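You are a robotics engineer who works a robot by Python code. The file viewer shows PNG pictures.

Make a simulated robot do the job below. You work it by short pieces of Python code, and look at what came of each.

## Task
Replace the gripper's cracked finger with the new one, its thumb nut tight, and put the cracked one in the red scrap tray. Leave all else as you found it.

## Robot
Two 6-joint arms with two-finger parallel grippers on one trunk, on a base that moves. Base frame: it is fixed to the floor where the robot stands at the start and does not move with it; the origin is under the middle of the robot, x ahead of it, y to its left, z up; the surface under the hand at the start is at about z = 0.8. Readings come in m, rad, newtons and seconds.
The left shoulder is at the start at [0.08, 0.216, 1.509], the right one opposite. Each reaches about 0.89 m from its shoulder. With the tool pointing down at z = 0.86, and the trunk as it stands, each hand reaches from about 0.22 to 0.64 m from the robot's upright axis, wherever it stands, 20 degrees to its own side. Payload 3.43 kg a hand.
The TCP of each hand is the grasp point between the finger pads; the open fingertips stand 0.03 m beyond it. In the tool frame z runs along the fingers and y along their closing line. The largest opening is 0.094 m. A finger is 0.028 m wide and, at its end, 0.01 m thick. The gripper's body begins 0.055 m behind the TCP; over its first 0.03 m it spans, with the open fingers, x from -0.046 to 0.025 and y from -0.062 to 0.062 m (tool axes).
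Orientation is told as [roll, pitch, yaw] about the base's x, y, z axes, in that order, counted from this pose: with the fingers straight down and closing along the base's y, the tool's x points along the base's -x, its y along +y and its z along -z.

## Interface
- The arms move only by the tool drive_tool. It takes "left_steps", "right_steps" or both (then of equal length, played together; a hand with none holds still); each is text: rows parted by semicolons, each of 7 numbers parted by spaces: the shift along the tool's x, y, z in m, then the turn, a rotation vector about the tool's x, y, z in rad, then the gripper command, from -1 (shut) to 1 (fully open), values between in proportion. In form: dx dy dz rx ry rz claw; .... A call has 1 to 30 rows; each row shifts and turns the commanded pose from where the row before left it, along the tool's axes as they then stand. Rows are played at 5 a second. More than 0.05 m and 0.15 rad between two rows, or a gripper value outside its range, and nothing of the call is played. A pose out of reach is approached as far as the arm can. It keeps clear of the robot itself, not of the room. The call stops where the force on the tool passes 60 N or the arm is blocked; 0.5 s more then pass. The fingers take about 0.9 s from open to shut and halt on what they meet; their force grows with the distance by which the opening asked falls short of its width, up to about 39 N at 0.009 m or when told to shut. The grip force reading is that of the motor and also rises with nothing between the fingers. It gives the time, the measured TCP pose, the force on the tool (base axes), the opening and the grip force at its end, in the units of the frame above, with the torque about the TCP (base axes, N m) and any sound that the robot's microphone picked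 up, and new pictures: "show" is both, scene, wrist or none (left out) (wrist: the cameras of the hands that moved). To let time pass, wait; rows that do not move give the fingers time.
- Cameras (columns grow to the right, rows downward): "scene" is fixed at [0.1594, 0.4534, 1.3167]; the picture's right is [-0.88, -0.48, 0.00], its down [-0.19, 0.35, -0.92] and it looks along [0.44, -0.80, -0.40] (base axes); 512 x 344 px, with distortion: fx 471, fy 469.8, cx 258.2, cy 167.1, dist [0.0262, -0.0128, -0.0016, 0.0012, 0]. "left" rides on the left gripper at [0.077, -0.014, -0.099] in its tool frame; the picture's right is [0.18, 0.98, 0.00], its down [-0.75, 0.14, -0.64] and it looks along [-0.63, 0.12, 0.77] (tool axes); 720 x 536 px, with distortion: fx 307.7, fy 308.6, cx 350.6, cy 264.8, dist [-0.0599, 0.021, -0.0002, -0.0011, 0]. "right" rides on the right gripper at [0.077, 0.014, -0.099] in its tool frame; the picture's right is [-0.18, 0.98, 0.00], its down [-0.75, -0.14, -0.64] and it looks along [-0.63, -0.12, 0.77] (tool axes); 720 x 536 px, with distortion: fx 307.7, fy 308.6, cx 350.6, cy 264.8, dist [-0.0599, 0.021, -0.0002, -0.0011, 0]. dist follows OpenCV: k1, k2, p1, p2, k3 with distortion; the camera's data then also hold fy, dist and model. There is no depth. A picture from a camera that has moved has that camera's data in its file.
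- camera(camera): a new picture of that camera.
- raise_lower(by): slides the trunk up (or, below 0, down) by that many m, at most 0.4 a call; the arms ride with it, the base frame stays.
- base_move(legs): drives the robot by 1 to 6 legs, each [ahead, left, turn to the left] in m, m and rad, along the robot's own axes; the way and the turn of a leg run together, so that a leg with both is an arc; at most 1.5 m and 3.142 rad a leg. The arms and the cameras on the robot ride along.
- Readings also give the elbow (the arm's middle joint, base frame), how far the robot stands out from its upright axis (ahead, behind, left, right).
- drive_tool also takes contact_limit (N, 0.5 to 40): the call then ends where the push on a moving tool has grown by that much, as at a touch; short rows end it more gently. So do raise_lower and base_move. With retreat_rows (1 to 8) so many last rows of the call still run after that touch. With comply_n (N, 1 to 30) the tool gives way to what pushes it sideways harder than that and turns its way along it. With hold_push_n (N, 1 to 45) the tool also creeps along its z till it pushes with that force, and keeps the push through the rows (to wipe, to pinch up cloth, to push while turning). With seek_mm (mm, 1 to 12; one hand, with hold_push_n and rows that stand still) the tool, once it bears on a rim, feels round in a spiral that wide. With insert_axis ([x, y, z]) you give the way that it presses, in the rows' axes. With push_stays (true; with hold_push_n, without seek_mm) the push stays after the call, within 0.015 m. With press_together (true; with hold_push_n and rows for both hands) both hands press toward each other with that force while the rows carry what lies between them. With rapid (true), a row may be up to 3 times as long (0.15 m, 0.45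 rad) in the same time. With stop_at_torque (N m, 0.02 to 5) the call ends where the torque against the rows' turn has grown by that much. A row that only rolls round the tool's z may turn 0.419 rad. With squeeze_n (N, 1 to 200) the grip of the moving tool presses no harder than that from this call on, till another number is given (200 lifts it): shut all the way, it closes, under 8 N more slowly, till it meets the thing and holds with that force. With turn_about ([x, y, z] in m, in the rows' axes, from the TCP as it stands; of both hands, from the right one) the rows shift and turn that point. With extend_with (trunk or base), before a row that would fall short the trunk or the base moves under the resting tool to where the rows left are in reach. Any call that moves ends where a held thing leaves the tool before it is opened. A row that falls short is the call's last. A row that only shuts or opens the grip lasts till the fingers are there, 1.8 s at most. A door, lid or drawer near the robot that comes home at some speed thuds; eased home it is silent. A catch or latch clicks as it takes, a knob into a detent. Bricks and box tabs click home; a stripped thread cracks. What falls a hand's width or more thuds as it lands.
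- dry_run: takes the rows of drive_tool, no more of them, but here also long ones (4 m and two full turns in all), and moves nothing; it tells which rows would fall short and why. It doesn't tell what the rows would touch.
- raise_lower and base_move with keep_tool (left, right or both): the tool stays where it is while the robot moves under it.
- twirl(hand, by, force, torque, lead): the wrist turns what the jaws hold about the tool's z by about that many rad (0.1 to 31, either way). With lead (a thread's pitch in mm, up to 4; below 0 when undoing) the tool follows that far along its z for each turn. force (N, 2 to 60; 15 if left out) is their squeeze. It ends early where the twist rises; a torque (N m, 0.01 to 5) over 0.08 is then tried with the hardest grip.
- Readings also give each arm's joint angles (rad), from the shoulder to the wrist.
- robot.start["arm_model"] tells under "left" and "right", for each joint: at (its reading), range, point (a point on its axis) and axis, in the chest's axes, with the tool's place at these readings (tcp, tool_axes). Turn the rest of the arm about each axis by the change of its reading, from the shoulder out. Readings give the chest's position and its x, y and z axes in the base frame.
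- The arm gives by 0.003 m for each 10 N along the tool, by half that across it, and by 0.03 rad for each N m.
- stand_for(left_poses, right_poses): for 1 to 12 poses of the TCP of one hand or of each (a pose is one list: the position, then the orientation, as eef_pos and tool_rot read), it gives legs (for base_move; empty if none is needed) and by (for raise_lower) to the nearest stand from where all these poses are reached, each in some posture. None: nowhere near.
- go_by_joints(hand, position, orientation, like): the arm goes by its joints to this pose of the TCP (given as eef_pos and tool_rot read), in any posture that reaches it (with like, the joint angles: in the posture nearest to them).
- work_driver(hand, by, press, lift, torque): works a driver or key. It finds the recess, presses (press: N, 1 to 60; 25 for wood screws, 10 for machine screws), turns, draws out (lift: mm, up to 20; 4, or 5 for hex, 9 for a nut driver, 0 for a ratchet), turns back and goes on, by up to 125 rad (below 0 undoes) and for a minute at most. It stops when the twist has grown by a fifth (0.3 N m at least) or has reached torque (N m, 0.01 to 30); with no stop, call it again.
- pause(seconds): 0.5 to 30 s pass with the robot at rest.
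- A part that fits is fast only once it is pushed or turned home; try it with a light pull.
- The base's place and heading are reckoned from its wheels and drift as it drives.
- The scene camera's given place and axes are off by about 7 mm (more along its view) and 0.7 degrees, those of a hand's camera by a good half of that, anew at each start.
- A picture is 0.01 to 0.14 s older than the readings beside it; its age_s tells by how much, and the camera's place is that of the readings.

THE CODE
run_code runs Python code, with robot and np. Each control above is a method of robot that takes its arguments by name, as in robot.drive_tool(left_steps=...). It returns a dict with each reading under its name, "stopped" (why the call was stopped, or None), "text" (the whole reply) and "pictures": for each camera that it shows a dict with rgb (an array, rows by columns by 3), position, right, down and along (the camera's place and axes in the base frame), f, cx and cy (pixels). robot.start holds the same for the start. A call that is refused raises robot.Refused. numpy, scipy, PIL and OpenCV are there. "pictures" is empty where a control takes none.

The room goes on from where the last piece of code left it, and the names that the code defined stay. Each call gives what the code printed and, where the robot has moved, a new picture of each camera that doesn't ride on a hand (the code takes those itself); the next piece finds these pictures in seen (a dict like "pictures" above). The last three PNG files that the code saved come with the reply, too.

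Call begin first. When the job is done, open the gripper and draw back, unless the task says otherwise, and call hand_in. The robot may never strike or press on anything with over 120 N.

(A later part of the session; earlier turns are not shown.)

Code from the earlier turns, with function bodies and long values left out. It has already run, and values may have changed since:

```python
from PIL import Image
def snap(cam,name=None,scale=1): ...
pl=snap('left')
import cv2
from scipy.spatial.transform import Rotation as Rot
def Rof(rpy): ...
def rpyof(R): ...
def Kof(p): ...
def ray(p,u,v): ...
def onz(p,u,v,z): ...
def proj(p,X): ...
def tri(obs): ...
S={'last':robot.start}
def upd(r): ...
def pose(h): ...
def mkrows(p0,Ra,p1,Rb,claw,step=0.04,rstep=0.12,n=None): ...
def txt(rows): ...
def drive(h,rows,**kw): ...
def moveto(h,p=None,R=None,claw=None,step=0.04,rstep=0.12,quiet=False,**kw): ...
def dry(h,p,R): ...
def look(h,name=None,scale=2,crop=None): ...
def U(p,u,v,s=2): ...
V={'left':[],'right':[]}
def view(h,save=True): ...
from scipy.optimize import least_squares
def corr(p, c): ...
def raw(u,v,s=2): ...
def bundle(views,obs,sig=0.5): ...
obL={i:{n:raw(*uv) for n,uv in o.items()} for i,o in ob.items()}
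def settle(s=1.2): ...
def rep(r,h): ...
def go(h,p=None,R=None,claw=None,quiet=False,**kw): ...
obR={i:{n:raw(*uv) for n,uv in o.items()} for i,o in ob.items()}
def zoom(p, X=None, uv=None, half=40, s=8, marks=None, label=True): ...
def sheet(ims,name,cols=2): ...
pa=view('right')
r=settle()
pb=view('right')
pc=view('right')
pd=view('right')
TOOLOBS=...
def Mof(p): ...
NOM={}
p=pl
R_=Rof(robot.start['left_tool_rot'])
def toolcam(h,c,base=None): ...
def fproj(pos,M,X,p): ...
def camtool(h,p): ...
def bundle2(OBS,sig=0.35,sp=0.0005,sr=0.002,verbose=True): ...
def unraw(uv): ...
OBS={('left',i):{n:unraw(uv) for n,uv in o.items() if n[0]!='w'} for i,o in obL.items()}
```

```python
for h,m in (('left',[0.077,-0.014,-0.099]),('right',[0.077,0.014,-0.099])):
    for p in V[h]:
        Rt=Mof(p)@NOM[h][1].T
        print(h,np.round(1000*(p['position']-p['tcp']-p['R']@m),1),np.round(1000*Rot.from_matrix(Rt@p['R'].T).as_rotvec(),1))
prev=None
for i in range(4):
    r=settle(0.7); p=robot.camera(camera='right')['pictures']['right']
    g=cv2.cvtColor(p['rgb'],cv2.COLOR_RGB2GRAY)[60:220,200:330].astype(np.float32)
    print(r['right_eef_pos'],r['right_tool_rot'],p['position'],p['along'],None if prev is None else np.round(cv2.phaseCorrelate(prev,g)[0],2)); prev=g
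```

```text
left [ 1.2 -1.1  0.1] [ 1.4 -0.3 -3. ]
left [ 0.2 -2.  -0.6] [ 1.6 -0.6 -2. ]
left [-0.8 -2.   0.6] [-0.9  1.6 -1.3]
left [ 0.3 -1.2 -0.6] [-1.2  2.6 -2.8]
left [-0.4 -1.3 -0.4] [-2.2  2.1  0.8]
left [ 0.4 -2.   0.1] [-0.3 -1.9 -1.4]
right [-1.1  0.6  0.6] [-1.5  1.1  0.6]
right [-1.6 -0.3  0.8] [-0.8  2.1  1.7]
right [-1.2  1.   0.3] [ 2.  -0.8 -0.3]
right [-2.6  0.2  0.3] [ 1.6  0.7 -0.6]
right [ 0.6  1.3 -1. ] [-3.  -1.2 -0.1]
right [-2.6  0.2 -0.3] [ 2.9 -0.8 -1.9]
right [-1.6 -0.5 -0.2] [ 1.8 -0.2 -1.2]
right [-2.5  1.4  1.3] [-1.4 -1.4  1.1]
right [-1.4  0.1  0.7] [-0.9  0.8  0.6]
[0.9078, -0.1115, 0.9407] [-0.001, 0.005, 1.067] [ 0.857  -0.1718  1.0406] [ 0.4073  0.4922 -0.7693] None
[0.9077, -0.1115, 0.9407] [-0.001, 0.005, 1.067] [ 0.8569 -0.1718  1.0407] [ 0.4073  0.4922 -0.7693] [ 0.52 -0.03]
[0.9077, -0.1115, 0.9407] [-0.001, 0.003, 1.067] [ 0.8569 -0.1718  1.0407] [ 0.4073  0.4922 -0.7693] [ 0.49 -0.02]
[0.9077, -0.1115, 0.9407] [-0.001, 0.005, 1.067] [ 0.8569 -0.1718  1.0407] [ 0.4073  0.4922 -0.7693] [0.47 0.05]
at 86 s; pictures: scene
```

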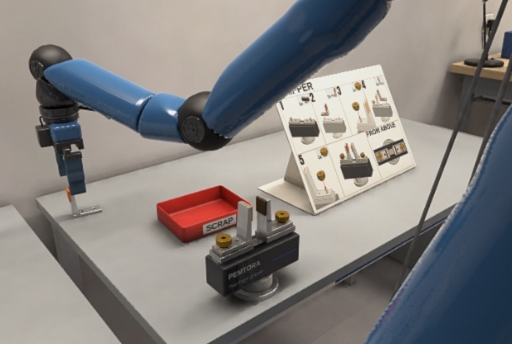

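```python
NOM['right']=(np.array([0.077,0.014,-0.099]),NOM['left'][1]*np.array([[-1,1,1],[1,-1,-1],[-1,1,1]]))
NOM['left']=(np.array([0.077,-0.014,-0.099]),NOM['left'][1])
print(NOM['right'][1],np.linalg.det(NOM['right'][1]))
def camtool0(h,p):
    Rt=Mof(p)@NOM[h][1].T; return p['position']-Rt@NOM[h][0],Rt
WM=0.0
def camtool(h,p):
    t,R=camtool0(h,p); w=WM if p.get('settled',h=='right') else 1.0
    return p['tcp']+w*(t-p['tcp']), Rot.from_rotvec(w*Rot.from_matrix(R@p['R'].T).as_rotvec()).as_matrix()@p['R']
for WM in (0,0.5,1):
    CC,PP,EE=bundle2(OBS,verbose=False)
    E=np.array([e for k,e in EE.items() if k[0]=='right'])*1000
    print(WM,'rms',np.sqrt((E**2).mean(0)),'cR',CC['right'],'cL',CC['left'])
WM=0.25
CC,PP,EE=bundle2(OBS)
```

```text
[[-0.1845 -0.7537 -0.6308]
 [ 0.9828 -0.1417 -0.1181]
 [-0.0003 -0.6418  0.7669]] 1.0000000000000004
0 rms [0.9205 0.7538 0.8349 0.4123 0.4752 0.314 ] cR [ 0.0021 -0.0017 -0.0015 -0.0043 -0.0007 -0.0084] cL [-0.0063  0.0001  0.0022 -0.0004 -0.0014  0.0011]
0.5 rms [1.2296 0.9615 0.7727 0.3405 0.5472 0.2853] cR [ 0.0028 -0.0014 -0.0013 -0.0044 -0.0006 -0.0087] cL [-0.0055  0.0002  0.0021 -0.0004 -0.0012  0.0008]
1 rms [1.6227 1.3817 0.8069 0.623  0.7576 0.3458] cR [ 0.0034 -0.0013 -0.0013 -0.0044 -0.0005 -0.0087] cL [-0.0048  0.0003  0.0021 -0.0004 -0.0011  0.0008]
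cL [-0.0059  0.0002  0.0022 -0.0004 -0.0013  0.0009] [0.002  0.0015 0.0014 0.0002 0.0007 0.0013]
cR [ 0.0024 -0.0015 -0.0014 -0.0044 -0.0007 -0.0086] [0.0022 0.0014 0.0015 0.0002 0.0007 0.0014]
tool [ 0.0137  0.0301  0.0477  0.0256 -0.0641  0.0385  0.0212] [0.0002 0.001  0.0004 0.0007 0.0012 0.0005 0.0003]
Fe1 [ 0.9339 -0.1945  0.8035] [0.0007 0.0007 0.0024]
Fe2 [ 0.9559 -0.2073  0.8032] [0.0008 0.0007 0.0024]
Fh [ 0.9517 -0.1891  0.8057] [0.0008 0.0007 0.0024]
Fp [ 0.965  -0.1665  0.806 ] [0.0008 0.0008 0.0024]
Fr1 [ 0.9586 -0.1532  0.8058] [0.0008 0.0008 0.0024]
Fr2 [ 0.9805 -0.1661  0.8043] [0.001  0.0008 0.0025]
Ft1 [ 0.9605 -0.1495  0.8653] [0.0007 0.0008 0.0019]
Ft2 [ 0.9823 -0.1619  0.866 ] [0.0009 0.0007 0.0019]
Ftc [ 1.1237 -0.1682  0.7989] [0.002  0.0009 0.0026]
cc [ 0.5082 -0.4194  0.801 ] [0.0006 0.0029 0.0034]
nL [ 0.5212 -0.0747  0.9209] [0.0003 0.0006 0.0016]
nR [ 0.4778 -0.1902  0.9206] [0.0003 0.0004 0.0016]
pL [ 0.5122 -0.0988  0.906 ] [0.0003 0.0005 0.0017]
pR [ 0.4869 -0.1661  0.9061] [0.0002 0.0003 0.0017]
tc [0.5085 0.0596 0.8012] [0.0005 0.0021 0.0033]
('left', 0) maxres px 0.83 [ 0.5 -0.9  0.1 -0.6  0.6  0.4]
('left', 1) maxres px 0.43 [-1.   0.7  0.5  0.3  1.   0.6]
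('left', 2) maxres px 0.38 [ 2.7 -1.4 -1.   0.7  1.5 -0.4]
('left', 3) maxres px 0.21 [-0.3 -1.1 -0.4  0.5 -0.5 -0. ]
('left', 4) maxres px 0.22 [ 1.4 -0.7  0.7  0.3  0.3  0.1]
('left', 5) maxres px 0.46 [ 1.4  1.5  0.7 -0.9  0.6  0.2]
('right', 0) maxres px 0.27 [-0.3  1.1 -1.  -0.2 -0.6  0.2]
('right', 1) maxres px 0.63 [-1.5  0.2 -0.2 -0.1 -0.6 -0.6]
('right', 2) maxres px 0.27 [-1.   1.  -0.9 -0.4 -0.3 -0. ]
('right', 3) maxres px 0.40 [-2.1 -0.8  0.8  0.1 -0.5 -0.2]
('right', 4) maxres px 0.54 [ 0.9  0.8 -0.   0.2 -1.1 -0.3]
('right', 5) maxres px 0.23 [-0.7 -0.8 -0.7  0.1 -0.1  0.1]
('right', 6) maxres px 0.59 [ 0.9 -0.8  0.3  0.7  0.  -0.1]
('right', 7) maxres px 0.31 [-0.   0.8  1.2 -0.5 -0.  -0.3]
('right', 8) maxres px 0.59 [-0.5  0.3 -1.1 -0.1  0.1  0.3]
tool res [-0.1  0.  -0.7  0.1 -0.3  0.2 -0.2 -0.1 -0.2  0.4 -0.1 -0.5  0.2  0.2
  0.  -0.3] [ 0.4 -0.1 -0.4 -1.5 -0.3  0.1  0.8  1.  -0.1 -0.1  0.2  0.3 -0.2 -0.
 -0.3  0. ]
at 86 s; pictures: none, as the robot has not moved
```

```python
def cw(w): return float(np.clip(w/0.094*2-1,-1,1))
def cam(h,p):
    t,R=camtool(h,p); c=CC[h]; q=dict(p)
    q['position']=t+R@(NOM[h][0]+NOM[h][1]@c[3:]); q['right'],q['down'],q['along']=(R@NOM[h][1]@Rot.from_rotvec(c[:3]).as_matrix()).T
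    return q
def view(h,save=True,name=None):
    r=robot.camera(camera=h); p=r['pictures'][h]
    p['tcp'],p['R']=pose(h); p['settled']=True
    V[h].append(p)
    if save:
        im=Image.fromarray(p['rgb'][::-1,::-1]).resize((1440,1072),Image.LANCZOS); im.save(name or '%s%d.png'%(h,len(V[h])-1))
    return cam(h,p)
yawF=1.035; dF=np.array([np.cos(yawF),np.sin(yawF),0])
gF=PP['Fh']+0.040*dF; print(gF)
go('right',[gF[0],gF[1],0.915],Rof([0,0,yawF]),claw=cw(0.05))
dry('right',[gF[0],gF[1],0.85],Rof([0,0,yawF]))
q=view('right',False)
sheet([zoom(q,PP['Fp']+[0,0,0.03],half=120,s=4,marks=[[PP[n]] for n in PP if n[0]=='F'])],'z.png',1)
```

```text
[ 0.9722 -0.1547  0.8057]
right t 88.5 pos [0.9734, -0.1535, 0.9144] rot [-0.003, -0.004, 1.034] F [0.0, -0.05, -0.06] T [-0.02, 0.0, 0.01] w 0.0503 g 0.0 stop: None
right hand would fall short: row 1 (row 1: the arm is stretched; short by 0.022 m and 0.0 rad; the last pose is in reach with the trunk moved by -0.05 m; with extend_with the robot looks for a place from which the rows are in reach)
at 89 s; pictures: scene, z.png
```

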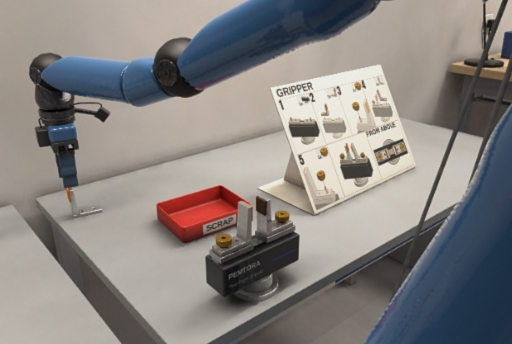

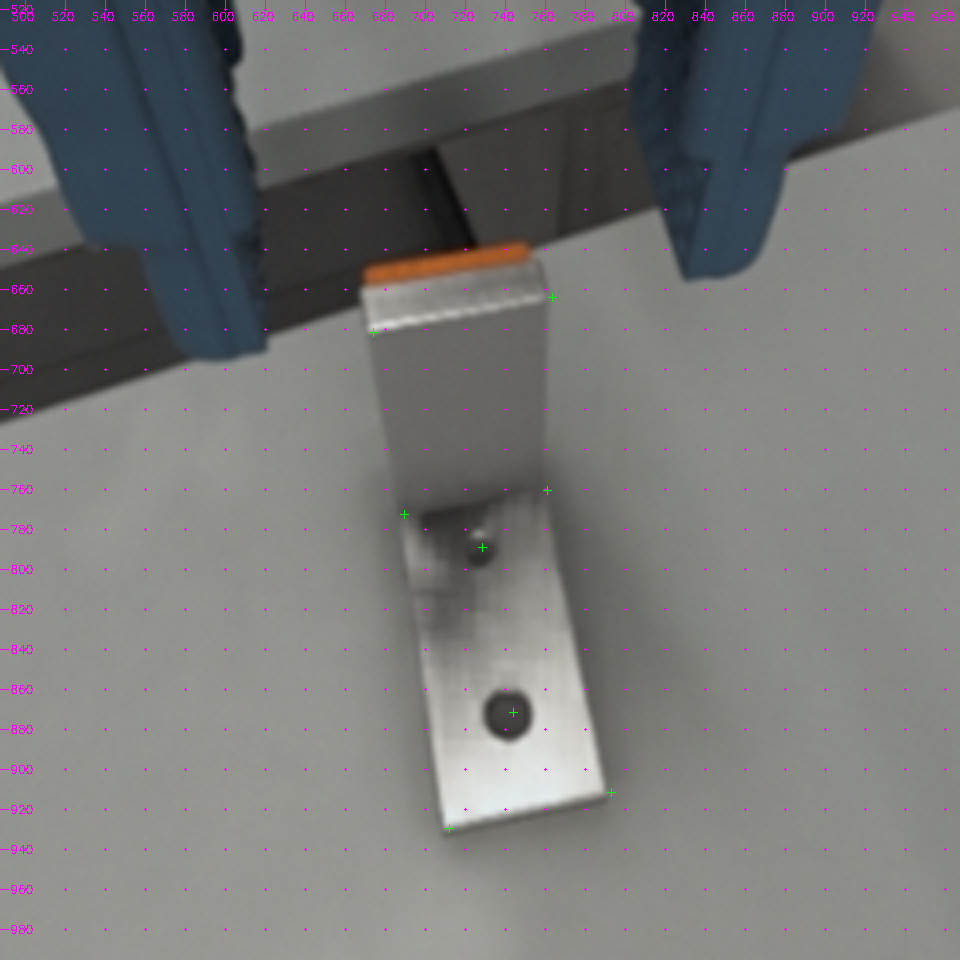

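```python
go('right',[gF[0],gF[1],0.935],Rof([0,0,yawF]))
r=upd(robot.raise_lower(by=-0.085,contact_limit=6)); rep(r,'right'); r=settle(); rep(r,'right'); print(r['right_elbow'],r['left_eef_pos'])
q=view('right',False)
sheet([zoom(q,PP['Fp']+[0,0,0.03],half=120,s=4,marks=[[PP[n]] for n in PP if n[0]=='F'])],'z.png',1)
```

```text
right t 90.5 pos [0.9725, -0.155, 0.9349] rot [0.002, 0.002, 1.035] F [0.07, -0.08, 0.2] T [-0.01, 0.03, 0.03] w 0.0503 g 0.1 stop: None
right t 96.6 pos [0.9737, -0.155, 0.8503] rot [0.002, 0.002, 1.035] F [0.6, -1.1, -0.5] T [0.0, -0.01, 0.0] w 0.0503 g 0.1 stop: None
right t 97.8 pos [0.9736, -0.155, 0.8502] rot [0.002, 0.002, 1.035] F [0.15, 0.15, -0.15] T [0.05, -0.02, 0.0] w 0.0503 g 0.0 stop: None
[0.657, -0.17, 1.0692] [0.4659, 0.4049, 0.8037]
at 98 s; pictures: scene, z.png
```

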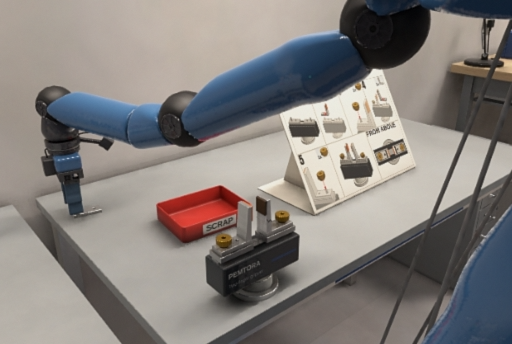

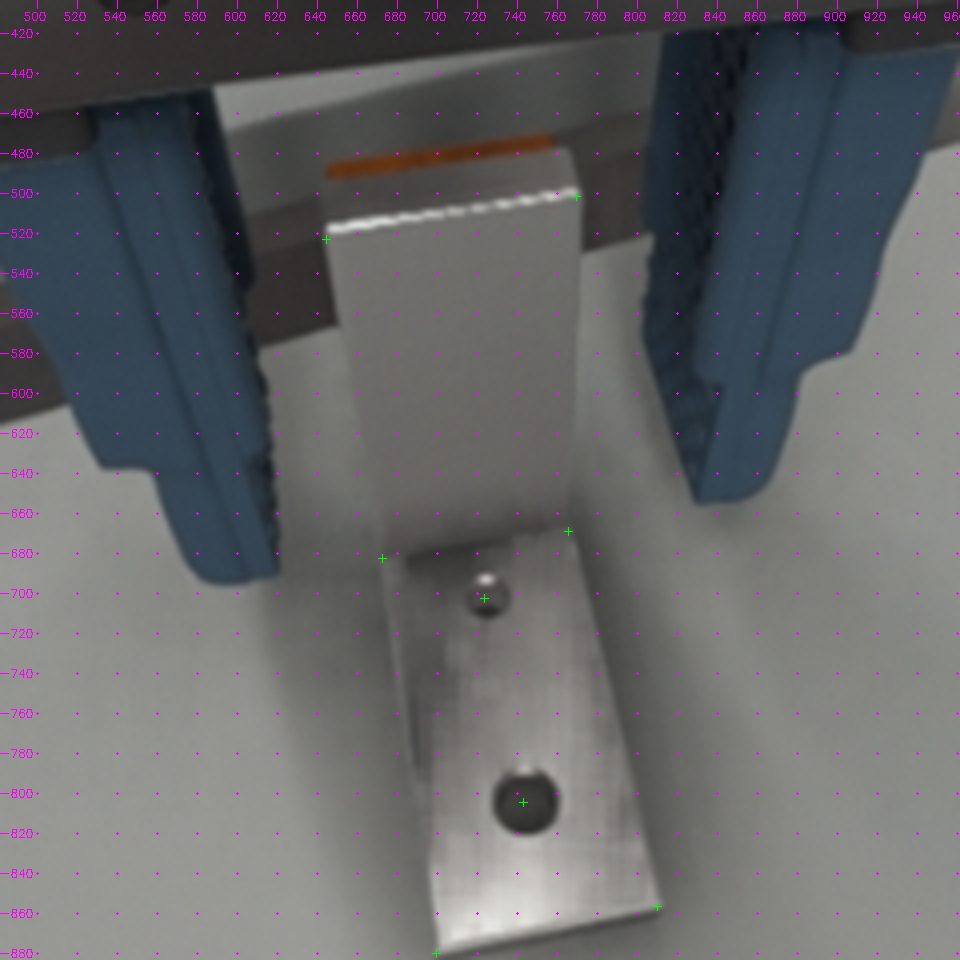

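```python
def grip(h,claw,n=1,**kw):
    r=drive(h,[[0,0,0,0,0,0,claw]]*n,**kw); r2=settle(0.8); 
    if r['stopped'] or 'sound' in r['text']: rep(r,h)
    rep(r2,h); return r2
grip('right',cw(0.032))
grip('right',-1,squeeze_n=15)
grip('right',-1,squeeze_n=200)
q1=view('right',False)
r=upd(robot.raise_lower(by=0.05)); r=settle(); rep(r,'right')
q2=view('right',False)
sheet([zoom(q1,uv=(730,680),half=120,s=3),zoom(q2,uv=(730,680),half=120,s=3)],'z.png',2)
```

```text
right t 99.4 pos [0.9738, -0.155, 0.8498] rot [0.002, 0.002, 1.035] F [-0.15, 0.23, -0.29] T [0.03, -0.01, 0.02] w 0.0319 g 0.0 stop: None
right t 101.2 pos [0.9735, -0.1553, 0.8501] rot [0.002, 0.004, 1.035] F [-0.62, 0.14, 0.68] T [-0.01, -0.01, 0.0] w 0.0257 g 15.9 stop: None
right t 102.6 pos [0.9736, -0.1553, 0.8501] rot [0.002, 0.004, 1.035] F [-0.19, -0.33, 1.0] T [0.02, -0.01, -0.05] w 0.0254 g 36.7 stop: None
right t 105.0 pos [0.9729, -0.1552, 0.8997] rot [0.002, 0.004, 1.035] F [0.1, 0.03, -0.59] T [-0.01, 0.0, -0.03] w 0.0254 g 37.5 stop: None
at 105 s; pictures: scene, z.png
```

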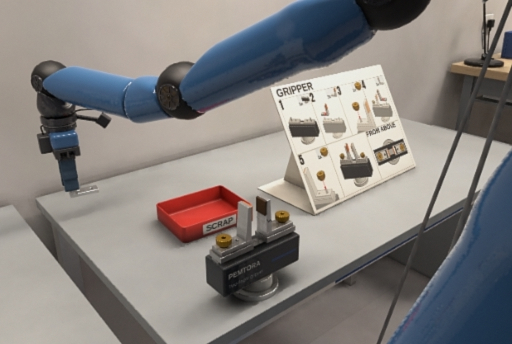

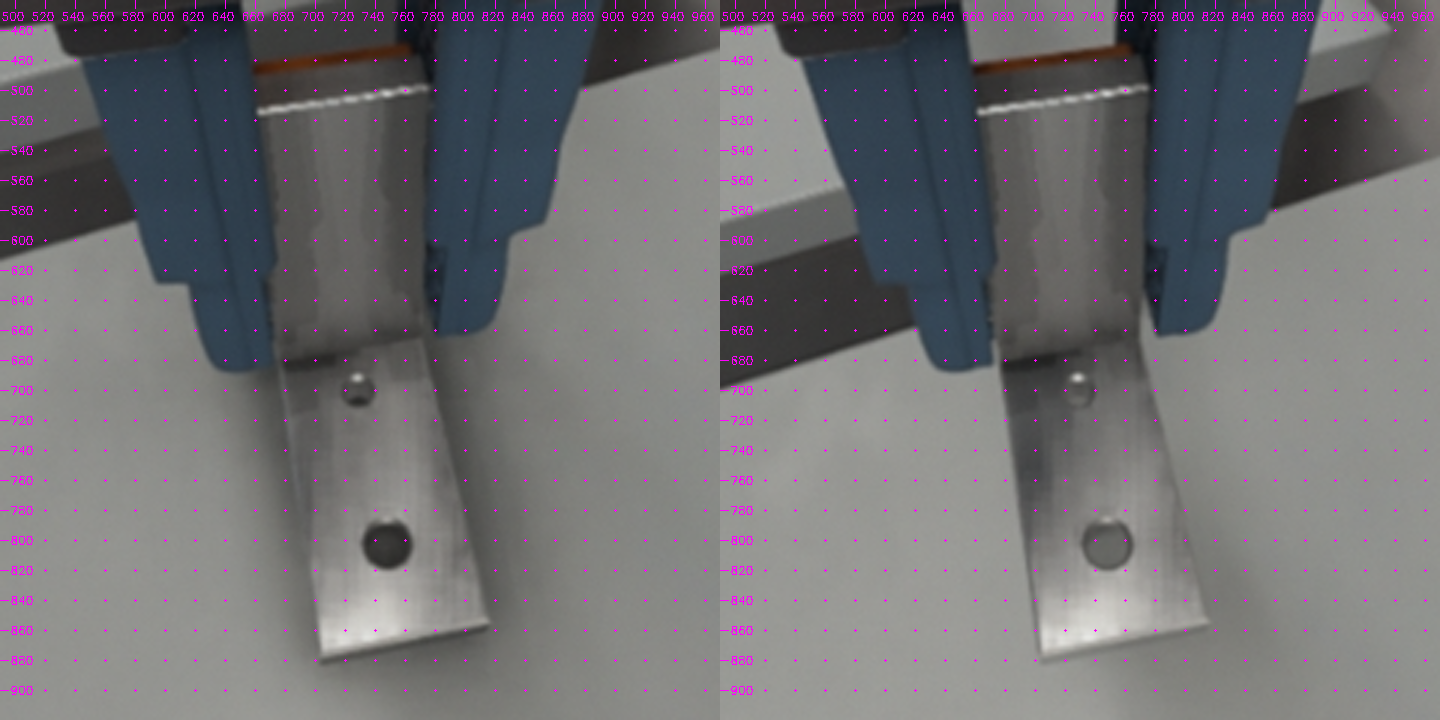

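```python
r=upd(robot.raise_lower(by=0.21)); r=settle(0.6); rep(r,'right'); print(r['trunk travel left (down, up)'])
def loc2w(x,y,z):
    bx,by,h=S['last']['robot x, y, heading']; return np.array([bx+x*np.cos(h)-y*np.sin(h),by+x*np.sin(h)+y*np.cos(h),z])
go('left',loc2w(0.52,0.32,1.05),Rof([0,0,0.6]))
go('right',loc2w(0.57,-0.02,1.09),Rof([0,0,1.5]))
print(S['last']['right_elbow'],S['last']['left_elbow'])
```

```text
right t 108.8 pos [0.9741, -0.154, 1.1089] rot [0.002, 0.004, 1.035] F [0.04, -0.25, -0.77] T [-0.01, -0.02, 0.02] w 0.0254 g 37.7 stop: None
[-0.835, 0.005]
left t 111.2 pos [0.3992, 0.5092, 1.0509] rot [0.005, 0.002, 0.599] F [0.03, 0.07, -0.37] T [0.0, -0.01, 0.04] w 0.0939 g 0.0 stop: None
SHORT? [ 0.0051 -0.003   0.0012]
right t 115.1 pos [0.6353, 0.2522, 1.0914] rot [-0.001, -0.001, 1.497] F [-0.1, -1.1, -0.8] T [0.0, -0.01, -0.05] w 0.0254 g 37.9 stop: None
right t 116.3 pos [0.6348, 0.2523, 1.0912] rot [-0.001, -0.001, 1.497] F [-0.2, -0.11, -0.51] T [0.0, -0.01, 0.01] w 0.0254 g 37.5 stop: None
[0.4591, -0.0004, 1.2142] [0.1897, 0.2818, 1.1664]
at 116 s; pictures: scene
```

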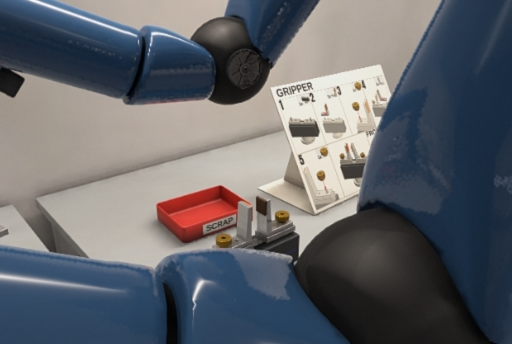

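```python
r=upd(robot.base_move(legs=[[-0.078,0.083,0],[0,0,-0.925]]));rep(r,'right');r=settle();print(r['text'])
q=view('right'); q=view('left')
```

```text
right t 120.3 pos [0.5711, -0.2329, 1.0933] rot [-0.005, -0.001, 0.572] F [0.9, -0.8, -1.1] T [0.02, -0.03, 0.01] w 0.0254 g 37.4 stop: None
time: 121.5
left_eef_pos: [0.6329, 0.1102, 1.0508]
left_tool_rot: [0.004, 0.001, -0.327]
left_contact_force: [-0.1, 0.4, 0.0]
left_mean force: [0.23, -0.11, 0.02]
left_ft_torque: [0.0, -0.01, 0.04]
left_width: 0.0939
left_grasp_force: 0.0
left_joint angles: [0.239, 0.307, 0.0, 1.656, -0.003, -1.963, -0.234]
left_elbow: [0.3277, 0.1391, 1.166]
right_eef_pos: [0.5712, -0.2334, 1.0932]
right_tool_rot: [-0.003, -0.003, 0.572]
right_contact_force: [-0.4, 0.1, -1.1]
right_mean force: [0.11, 0.16, -0.85]
right_ft_torque: [-0.03, -0.03, -0.01]
right_width: 0.0254
right_grasp_force: 37.3
right_joint angles: [-0.377, 0.548, 0.0, 1.407, -0.002, -1.953, -0.529]
right_elbow: [0.2612, -0.2485, 1.2114]
trunk travel left (down, up): [-0.834, 0.006]
robot x, y, heading: [0.0353, -0.0271, -0.332]
stands out: [0.625, 0.403, 0.386, 0.354]
chest position: [0.0376, -0.0261, 1.5025]
chest axes: [[0.9452, -0.3265, -0.0003], [0.3265, 0.9452, -0.0001], [0.0003, 0.0, 1.0]]
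at 121 s; pictures: scene, right13.png, left6.png
```

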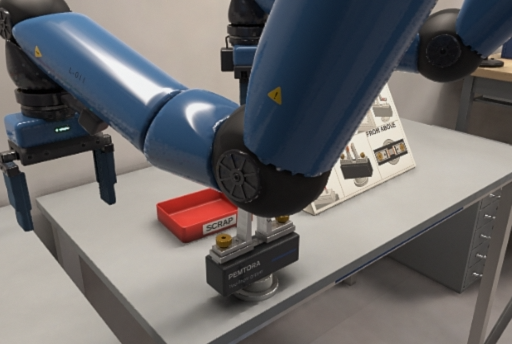

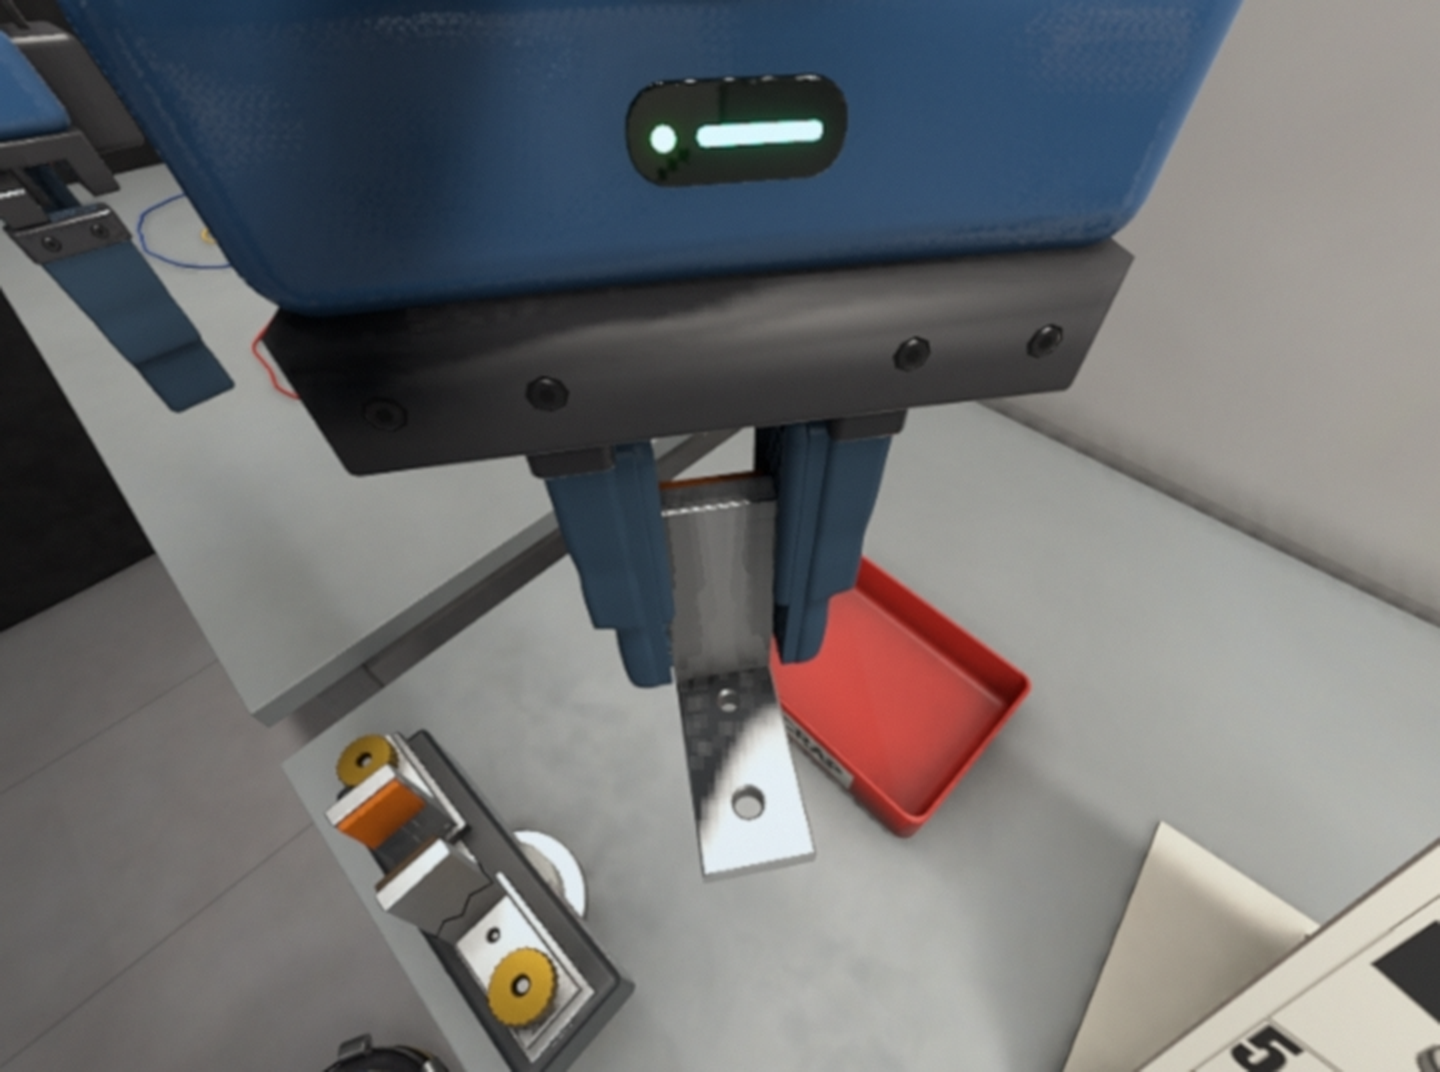

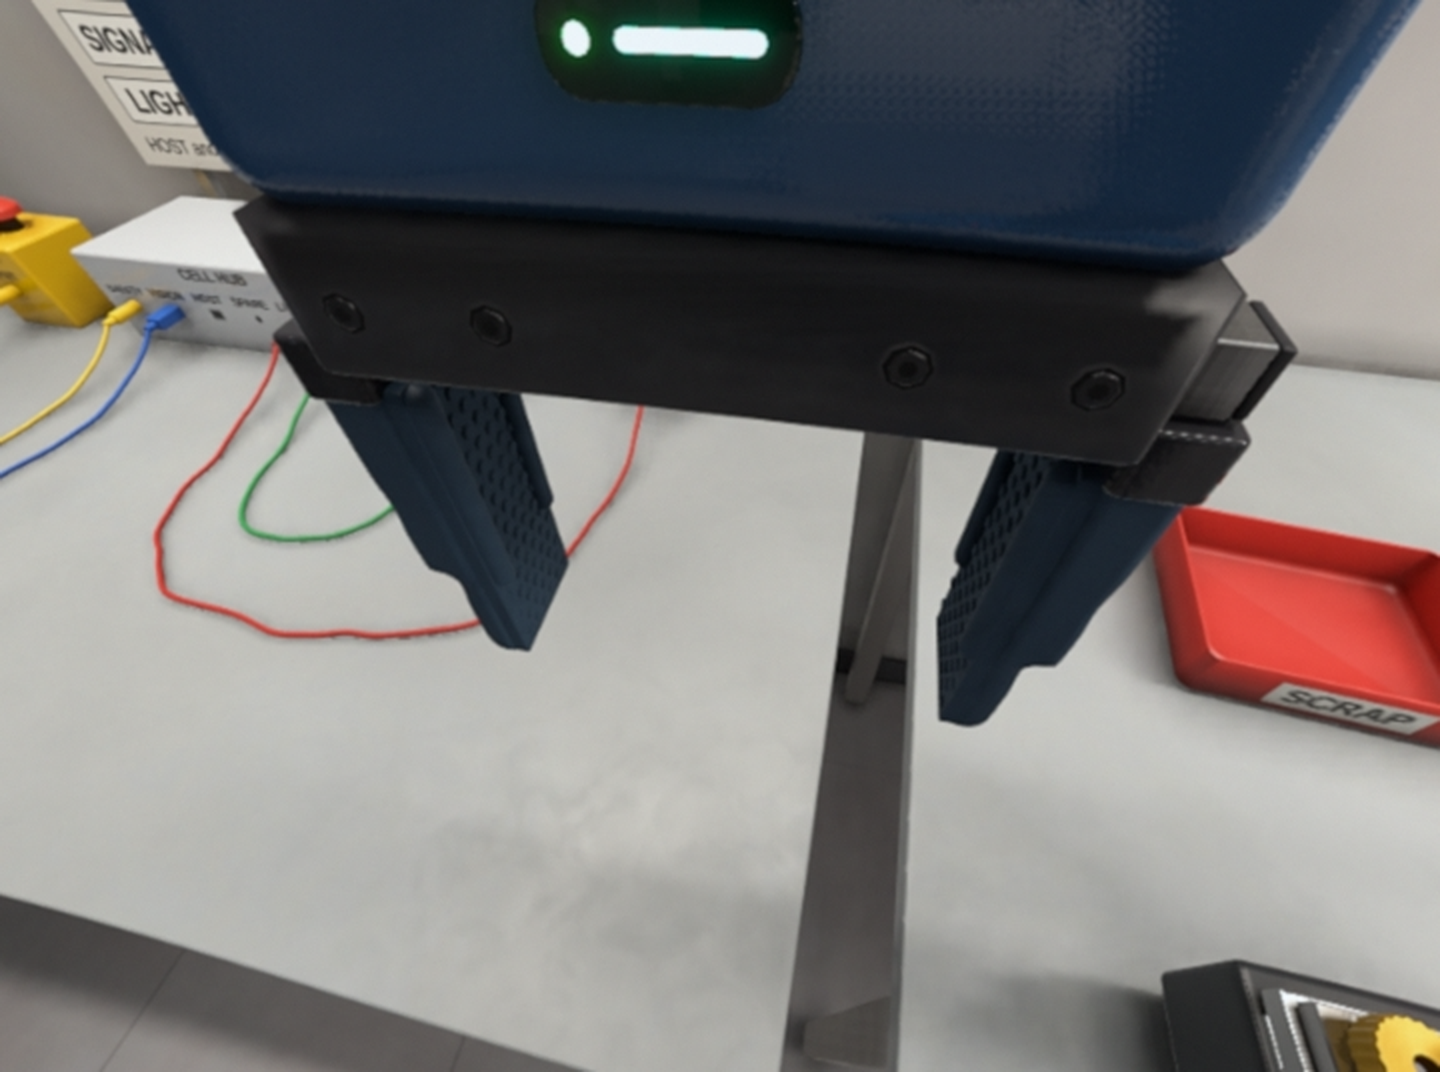

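```python
q=cam('right',V['right'][13])
print(onz(*U(q,521,984),0.9206)-PP['nR'],onz(*U(q,365,760),0.9209)-PP['nL'],onz(*U(q,283,766),0.801)-PP['tc'])
print('tray',[onz(*U(q,*uv),0.83) for uv in ((1030,685),(912,826),(862,557))])
YAW=1.21
park=np.array([0.58,-0.23])
r=upd(robot.raise_lower(by=-0.10)); settle(0.6)
dry('right',[*park,0.85],Rof([0,0,YAW]))
go('right',[*park,0.99],Rof([0,0,YAW]))
go('right',[*park,0.88],Rof([0,0,YAW]),contact_limit=8)
print(S['last']['right_elbow'])
q=view('right')
```

```text
[0.0017 0.0013 0.    ] [ 0.0017  0.0015 -0.    ] [ 0.0017  0.     -0.0002]
tray [array([ 0.7394, -0.3802,  0.83  ]), array([ 0.6229, -0.3258,  0.83  ]), array([ 0.8022, -0.2486,  0.83  ])]
every row is in reach
right t 126.6 pos [0.5795, -0.2293, 0.9892] rot [-0.001, -0.002, 1.209] F [-0.07, 0.29, -0.58] T [0.04, -0.01, 0.02] w 0.0254 g 37.8 stop: None
right t 132.6 pos [0.5801, -0.231, 0.8801] rot [-0.001, -0.002, 1.209] F [0.05, -0.2, -0.8] T [0.01, 0.0, -0.02] w 0.0254 g 37.8 stop: None
[0.2605, -0.2457, 1.1127]
at 133 s; pictures: scene, right14.png
```

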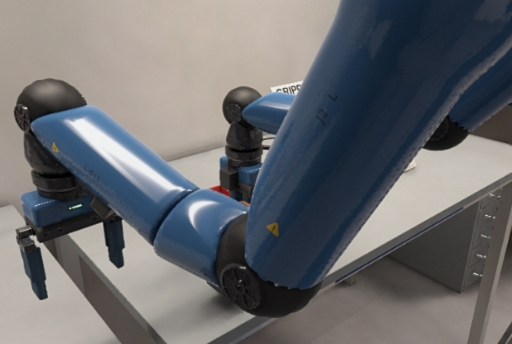

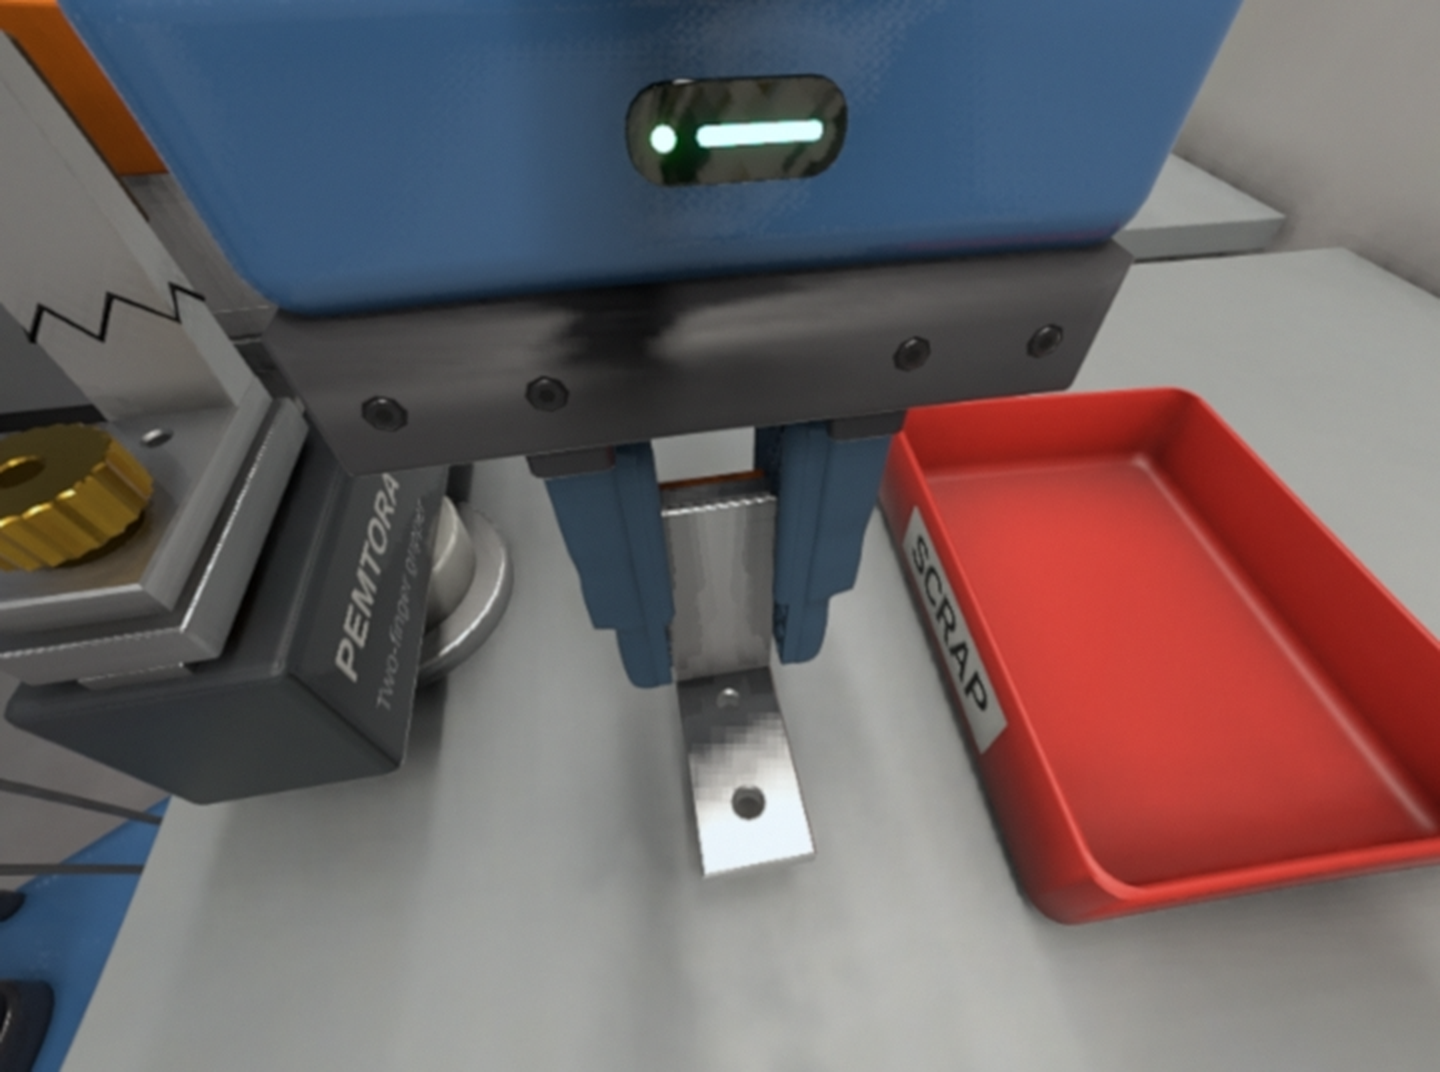

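```python
go('right',[*park,0.856],Rof([0,0,YAW]),contact_limit=6)
r=moveto('right',[*park,0.848],Rof([0,0,YAW]),step=0.001,contact_limit=3); r=settle(); rep(r,'right')
```

```text
right t 135.3 pos [0.5793, -0.2313, 0.8562] rot [0.006, 0.004, 1.207] F [0.03, 0.05, -0.91] T [0.01, -0.05, 0.0] w 0.0254 g 37.9 stop: None
right t 137.9 pos [0.5805, -0.229, 0.8498] rot [0.002, 0.0, 1.217] F [-0.8, 0.7, -0.1] T [-0.03, 0.01, -0.01] w 0.0254 g 38.1 stop: stopped in row 9 (right hand): the force on the tool changed by as much as was asked; the commanded pose now lies on the row's line, as far along as the tool got
right t 139.1 pos [0.5789, -0.228, 0.8498] rot [0.001, 0.001, 1.219] F [0.41, 0.07, 0.5] T [-0.07, 0.0, -0.03] w 0.0254 g 37.4 stop: None
at 139 s; pictures: scene
```

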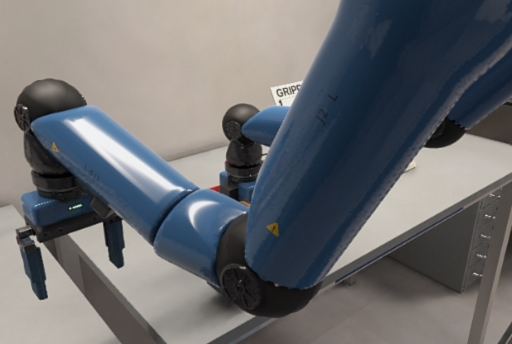

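```python
parkpose=pose('right')
grip('right',cw(0.045))
go('right',parkpose[0]+[0,0,0.07],parkpose[1])
q=view('right')
go('right',[0.56,-0.26,0.99],Rof([0,0,YAW]))
r=upd(robot.raise_lower(by=0.10)); r=settle(0.6); rep(r,'right')
```

```text
right t 140.7 pos [0.5791, -0.2281, 0.8494] rot [0.001, 0.001, 1.219] F [0.01, 0.04, 0.15] T [-0.01, -0.02, -0.01] w 0.0452 g 0.1 stop: None
right t 142.8 pos [0.578, -0.2285, 0.9213] rot [0.001, 0.001, 1.219] F [0.15, -0.03, -0.05] T [-0.02, -0.01, 0.01] w 0.0452 g 0.0 stop: None
right t 144.8 pos [0.5618, -0.257, 0.9908] rot [0.0, -0.001, 1.208] F [0.13, 0.17, -0.05] T [-0.05, 0.01, -0.03] w 0.0452 g 0.2 stop: None
right t 147.2 pos [0.5613, -0.2581, 1.091] rot [-0.001, 0.001, 1.208] F [-0.15, 0.06, -0.17] T [0.02, -0.02, -0.01] w 0.0452 g 0.1 stop: None
at 147 s; pictures: scene, right15.png
```

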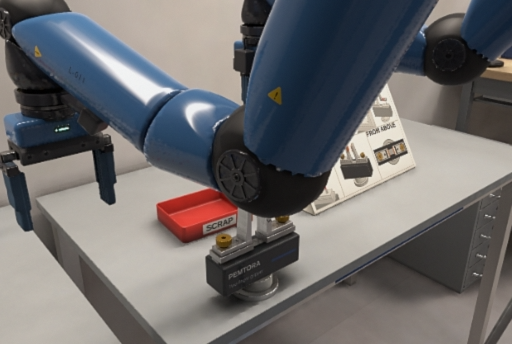

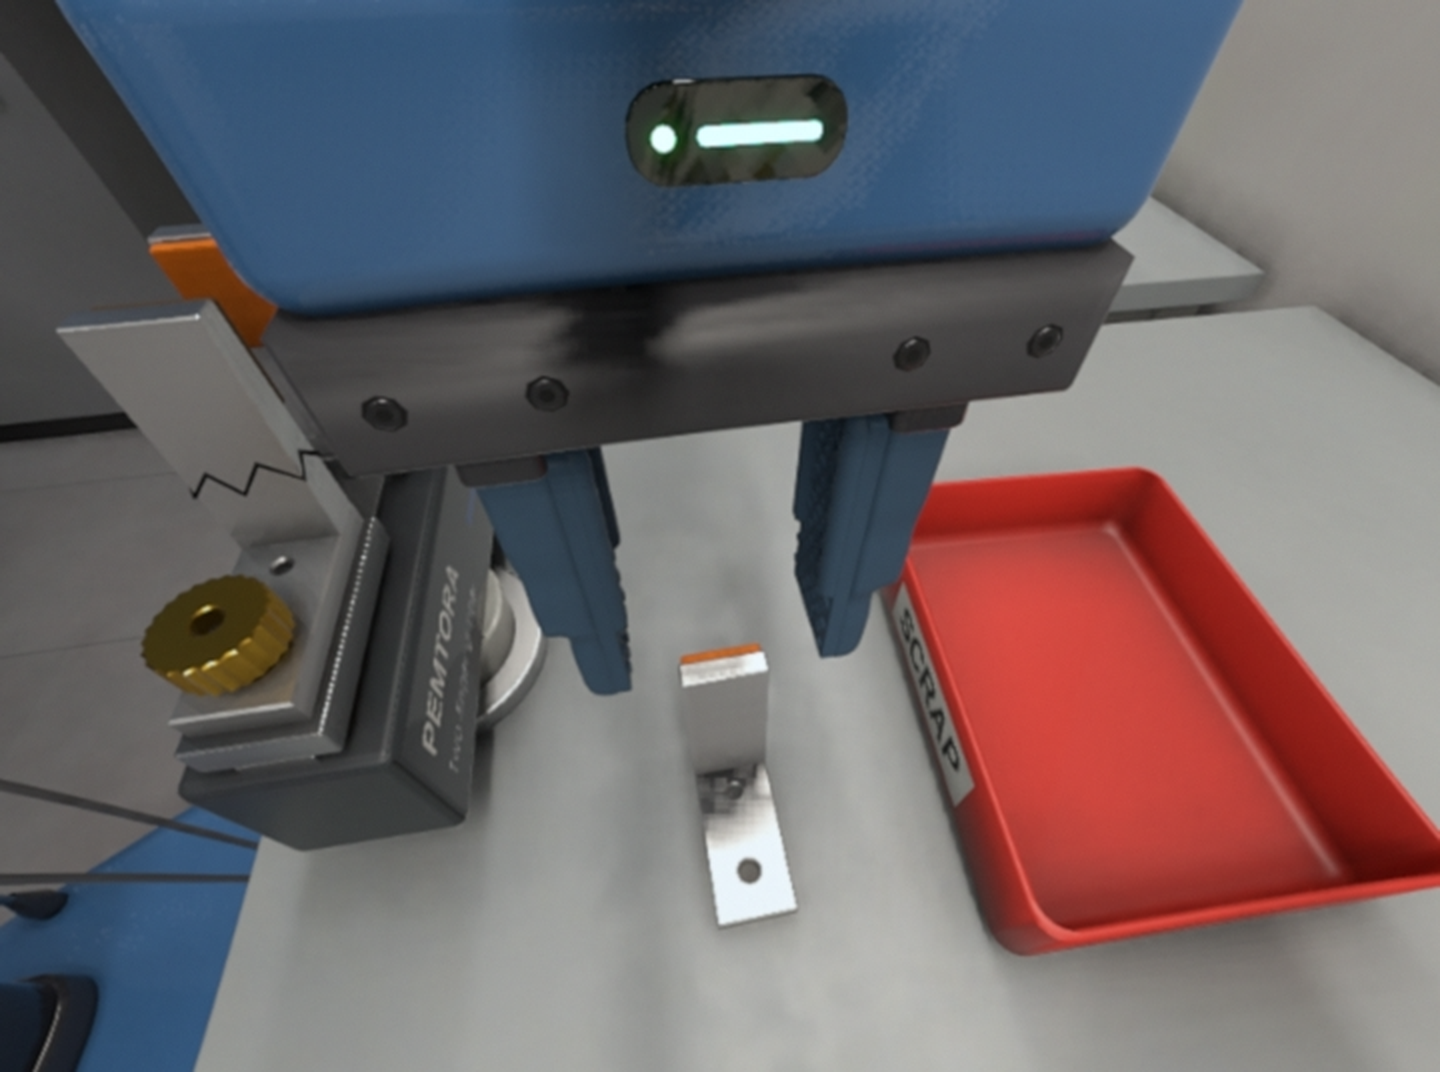

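```python
def onplane(p,u,v,nrm,d):
    o,r=ray(p,u,v); nrm=np.array(nrm,float); return o+r*(d-o@nrm)/(r@nrm)
tR=toolcam('right',CC['right']); tL=toolcam('left',CC['left'])
# pair each outline point with its mirror on the other finger
def sym(a,b,tc):
    o1,d1=ray(*U(tc,*a)); o2,d2=ray(*U(tc,*b)); m=np.array([1,-1,1]); o2=o2*m; d2=d2*m
    return o1,d1,o2,d2
for name,a in dict(tipouter=(485,708),stepin=(448,656),stepout=(419,652),mid=(388,606),top=(312,511),padlow=(505,648),padtop=(420,470)).items():
    print(name,[np.round(1000*onplane(*U(tR,*a),[1,0,0],x),1) for x in (0.014,0.017)])
nv=np.array([np.cos(YAW-np.pi/2),np.sin(YAW-np.pi/2),0]); tv=np.array([np.cos(YAW),np.sin(YAW),0])
def W(n,t,z): return n*nv+t*tv+np.array([0,0,z])
print(PP['nR']@nv,PP['nR']@tv)
dry('right',W(0.48,-0.24,0.98),Rof([0,-0.6,YAW]))
```

```text
tipouter [array([14. , 56.8, 27.1]), array([17. , 54.8, 21.4])]
stepin [array([14. , 56.6,  3. ]), array([17. , 54.6, -1.6])]
stepout [array([14. , 61.2,  0.1]), array([17. , 59. , -4.5])]
mid [array([ 14. ,  60.4, -15.8]), array([ 17. ,  58.3, -19.7])]
top [array([ 14. ,  60.8, -40.7]), array([ 17. ,  58.7, -43.4])]
padlow [array([14. , 45.3,  3.3]), array([17. , 43.9, -1.4])]
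padtop [array([ 14. ,  43.4, -45.7]), array([ 17. ,  42. , -48.2])]
0.5142296631203782 -0.00927384399253396
every row is in reach
at 147 s; pictures: scene
```

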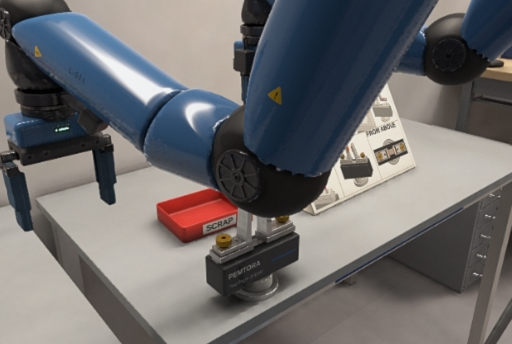

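```python
go('right',W(0.49,-0.20,1.06),Rof([0,-0.3,YAW]),quiet=True)
go('right',W(0.48,-0.24,0.98),Rof([0,-0.6,YAW]))
nR=PP['nR']+[0.0017,0.0013,0]
dry('left',[nR[0],nR[1],1.03],Rof([0,0,YAW]))
go('left',[0.52,-0.08,1.05],Rof([0,0,0.5]),quiet=True)
go('left',[nR[0],nR[1],1.02],Rof([0,0,YAW]),claw=cw(0.045))
print(S['last']['left_joint angles'],S['last']['left_elbow'])
qa=view('left'); qr=view('right')
```

```text
SHORT? [0.0873 0.0514 0.0112]
right t 148.4 pos [0.4756, -0.3082, 1.0713] rot [-0.009, -0.146, 1.21] F [0.2, -0.1, 0.5] T [0.01, 0.02, -0.01] w 0.0452 g 0.1 stop: None
   > right hand out of reach, approached as far as the arm can: row 4 (row 4: joint 5 at its end (1 is at the shoulder); short by 0.033 m and 0.052 rad)
right t 152.8 pos [0.3648, -0.3951, 0.9794] rot [0.0, -0.605, 1.206] F [0.01, 0.08, -0.01] T [-0.02, 0.02, -0.01] w 0.0452 g 0.1 stop: None
every row is in reach
left t 159.5 pos [0.4829, -0.1897, 1.0189] rot [-0.008, -0.002, 1.212] F [0.17, -0.19, 0.05] T [-0.01, 0.02, 0.01] w 0.0447 g 0.0 stop: None
[-0.522, 0.288, 0.0, 1.587, -0.007, -1.866, 2.063] [0.2728, 0.0478, 1.1678]
at 160 s; pictures: scene, left7.png, right16.png
```

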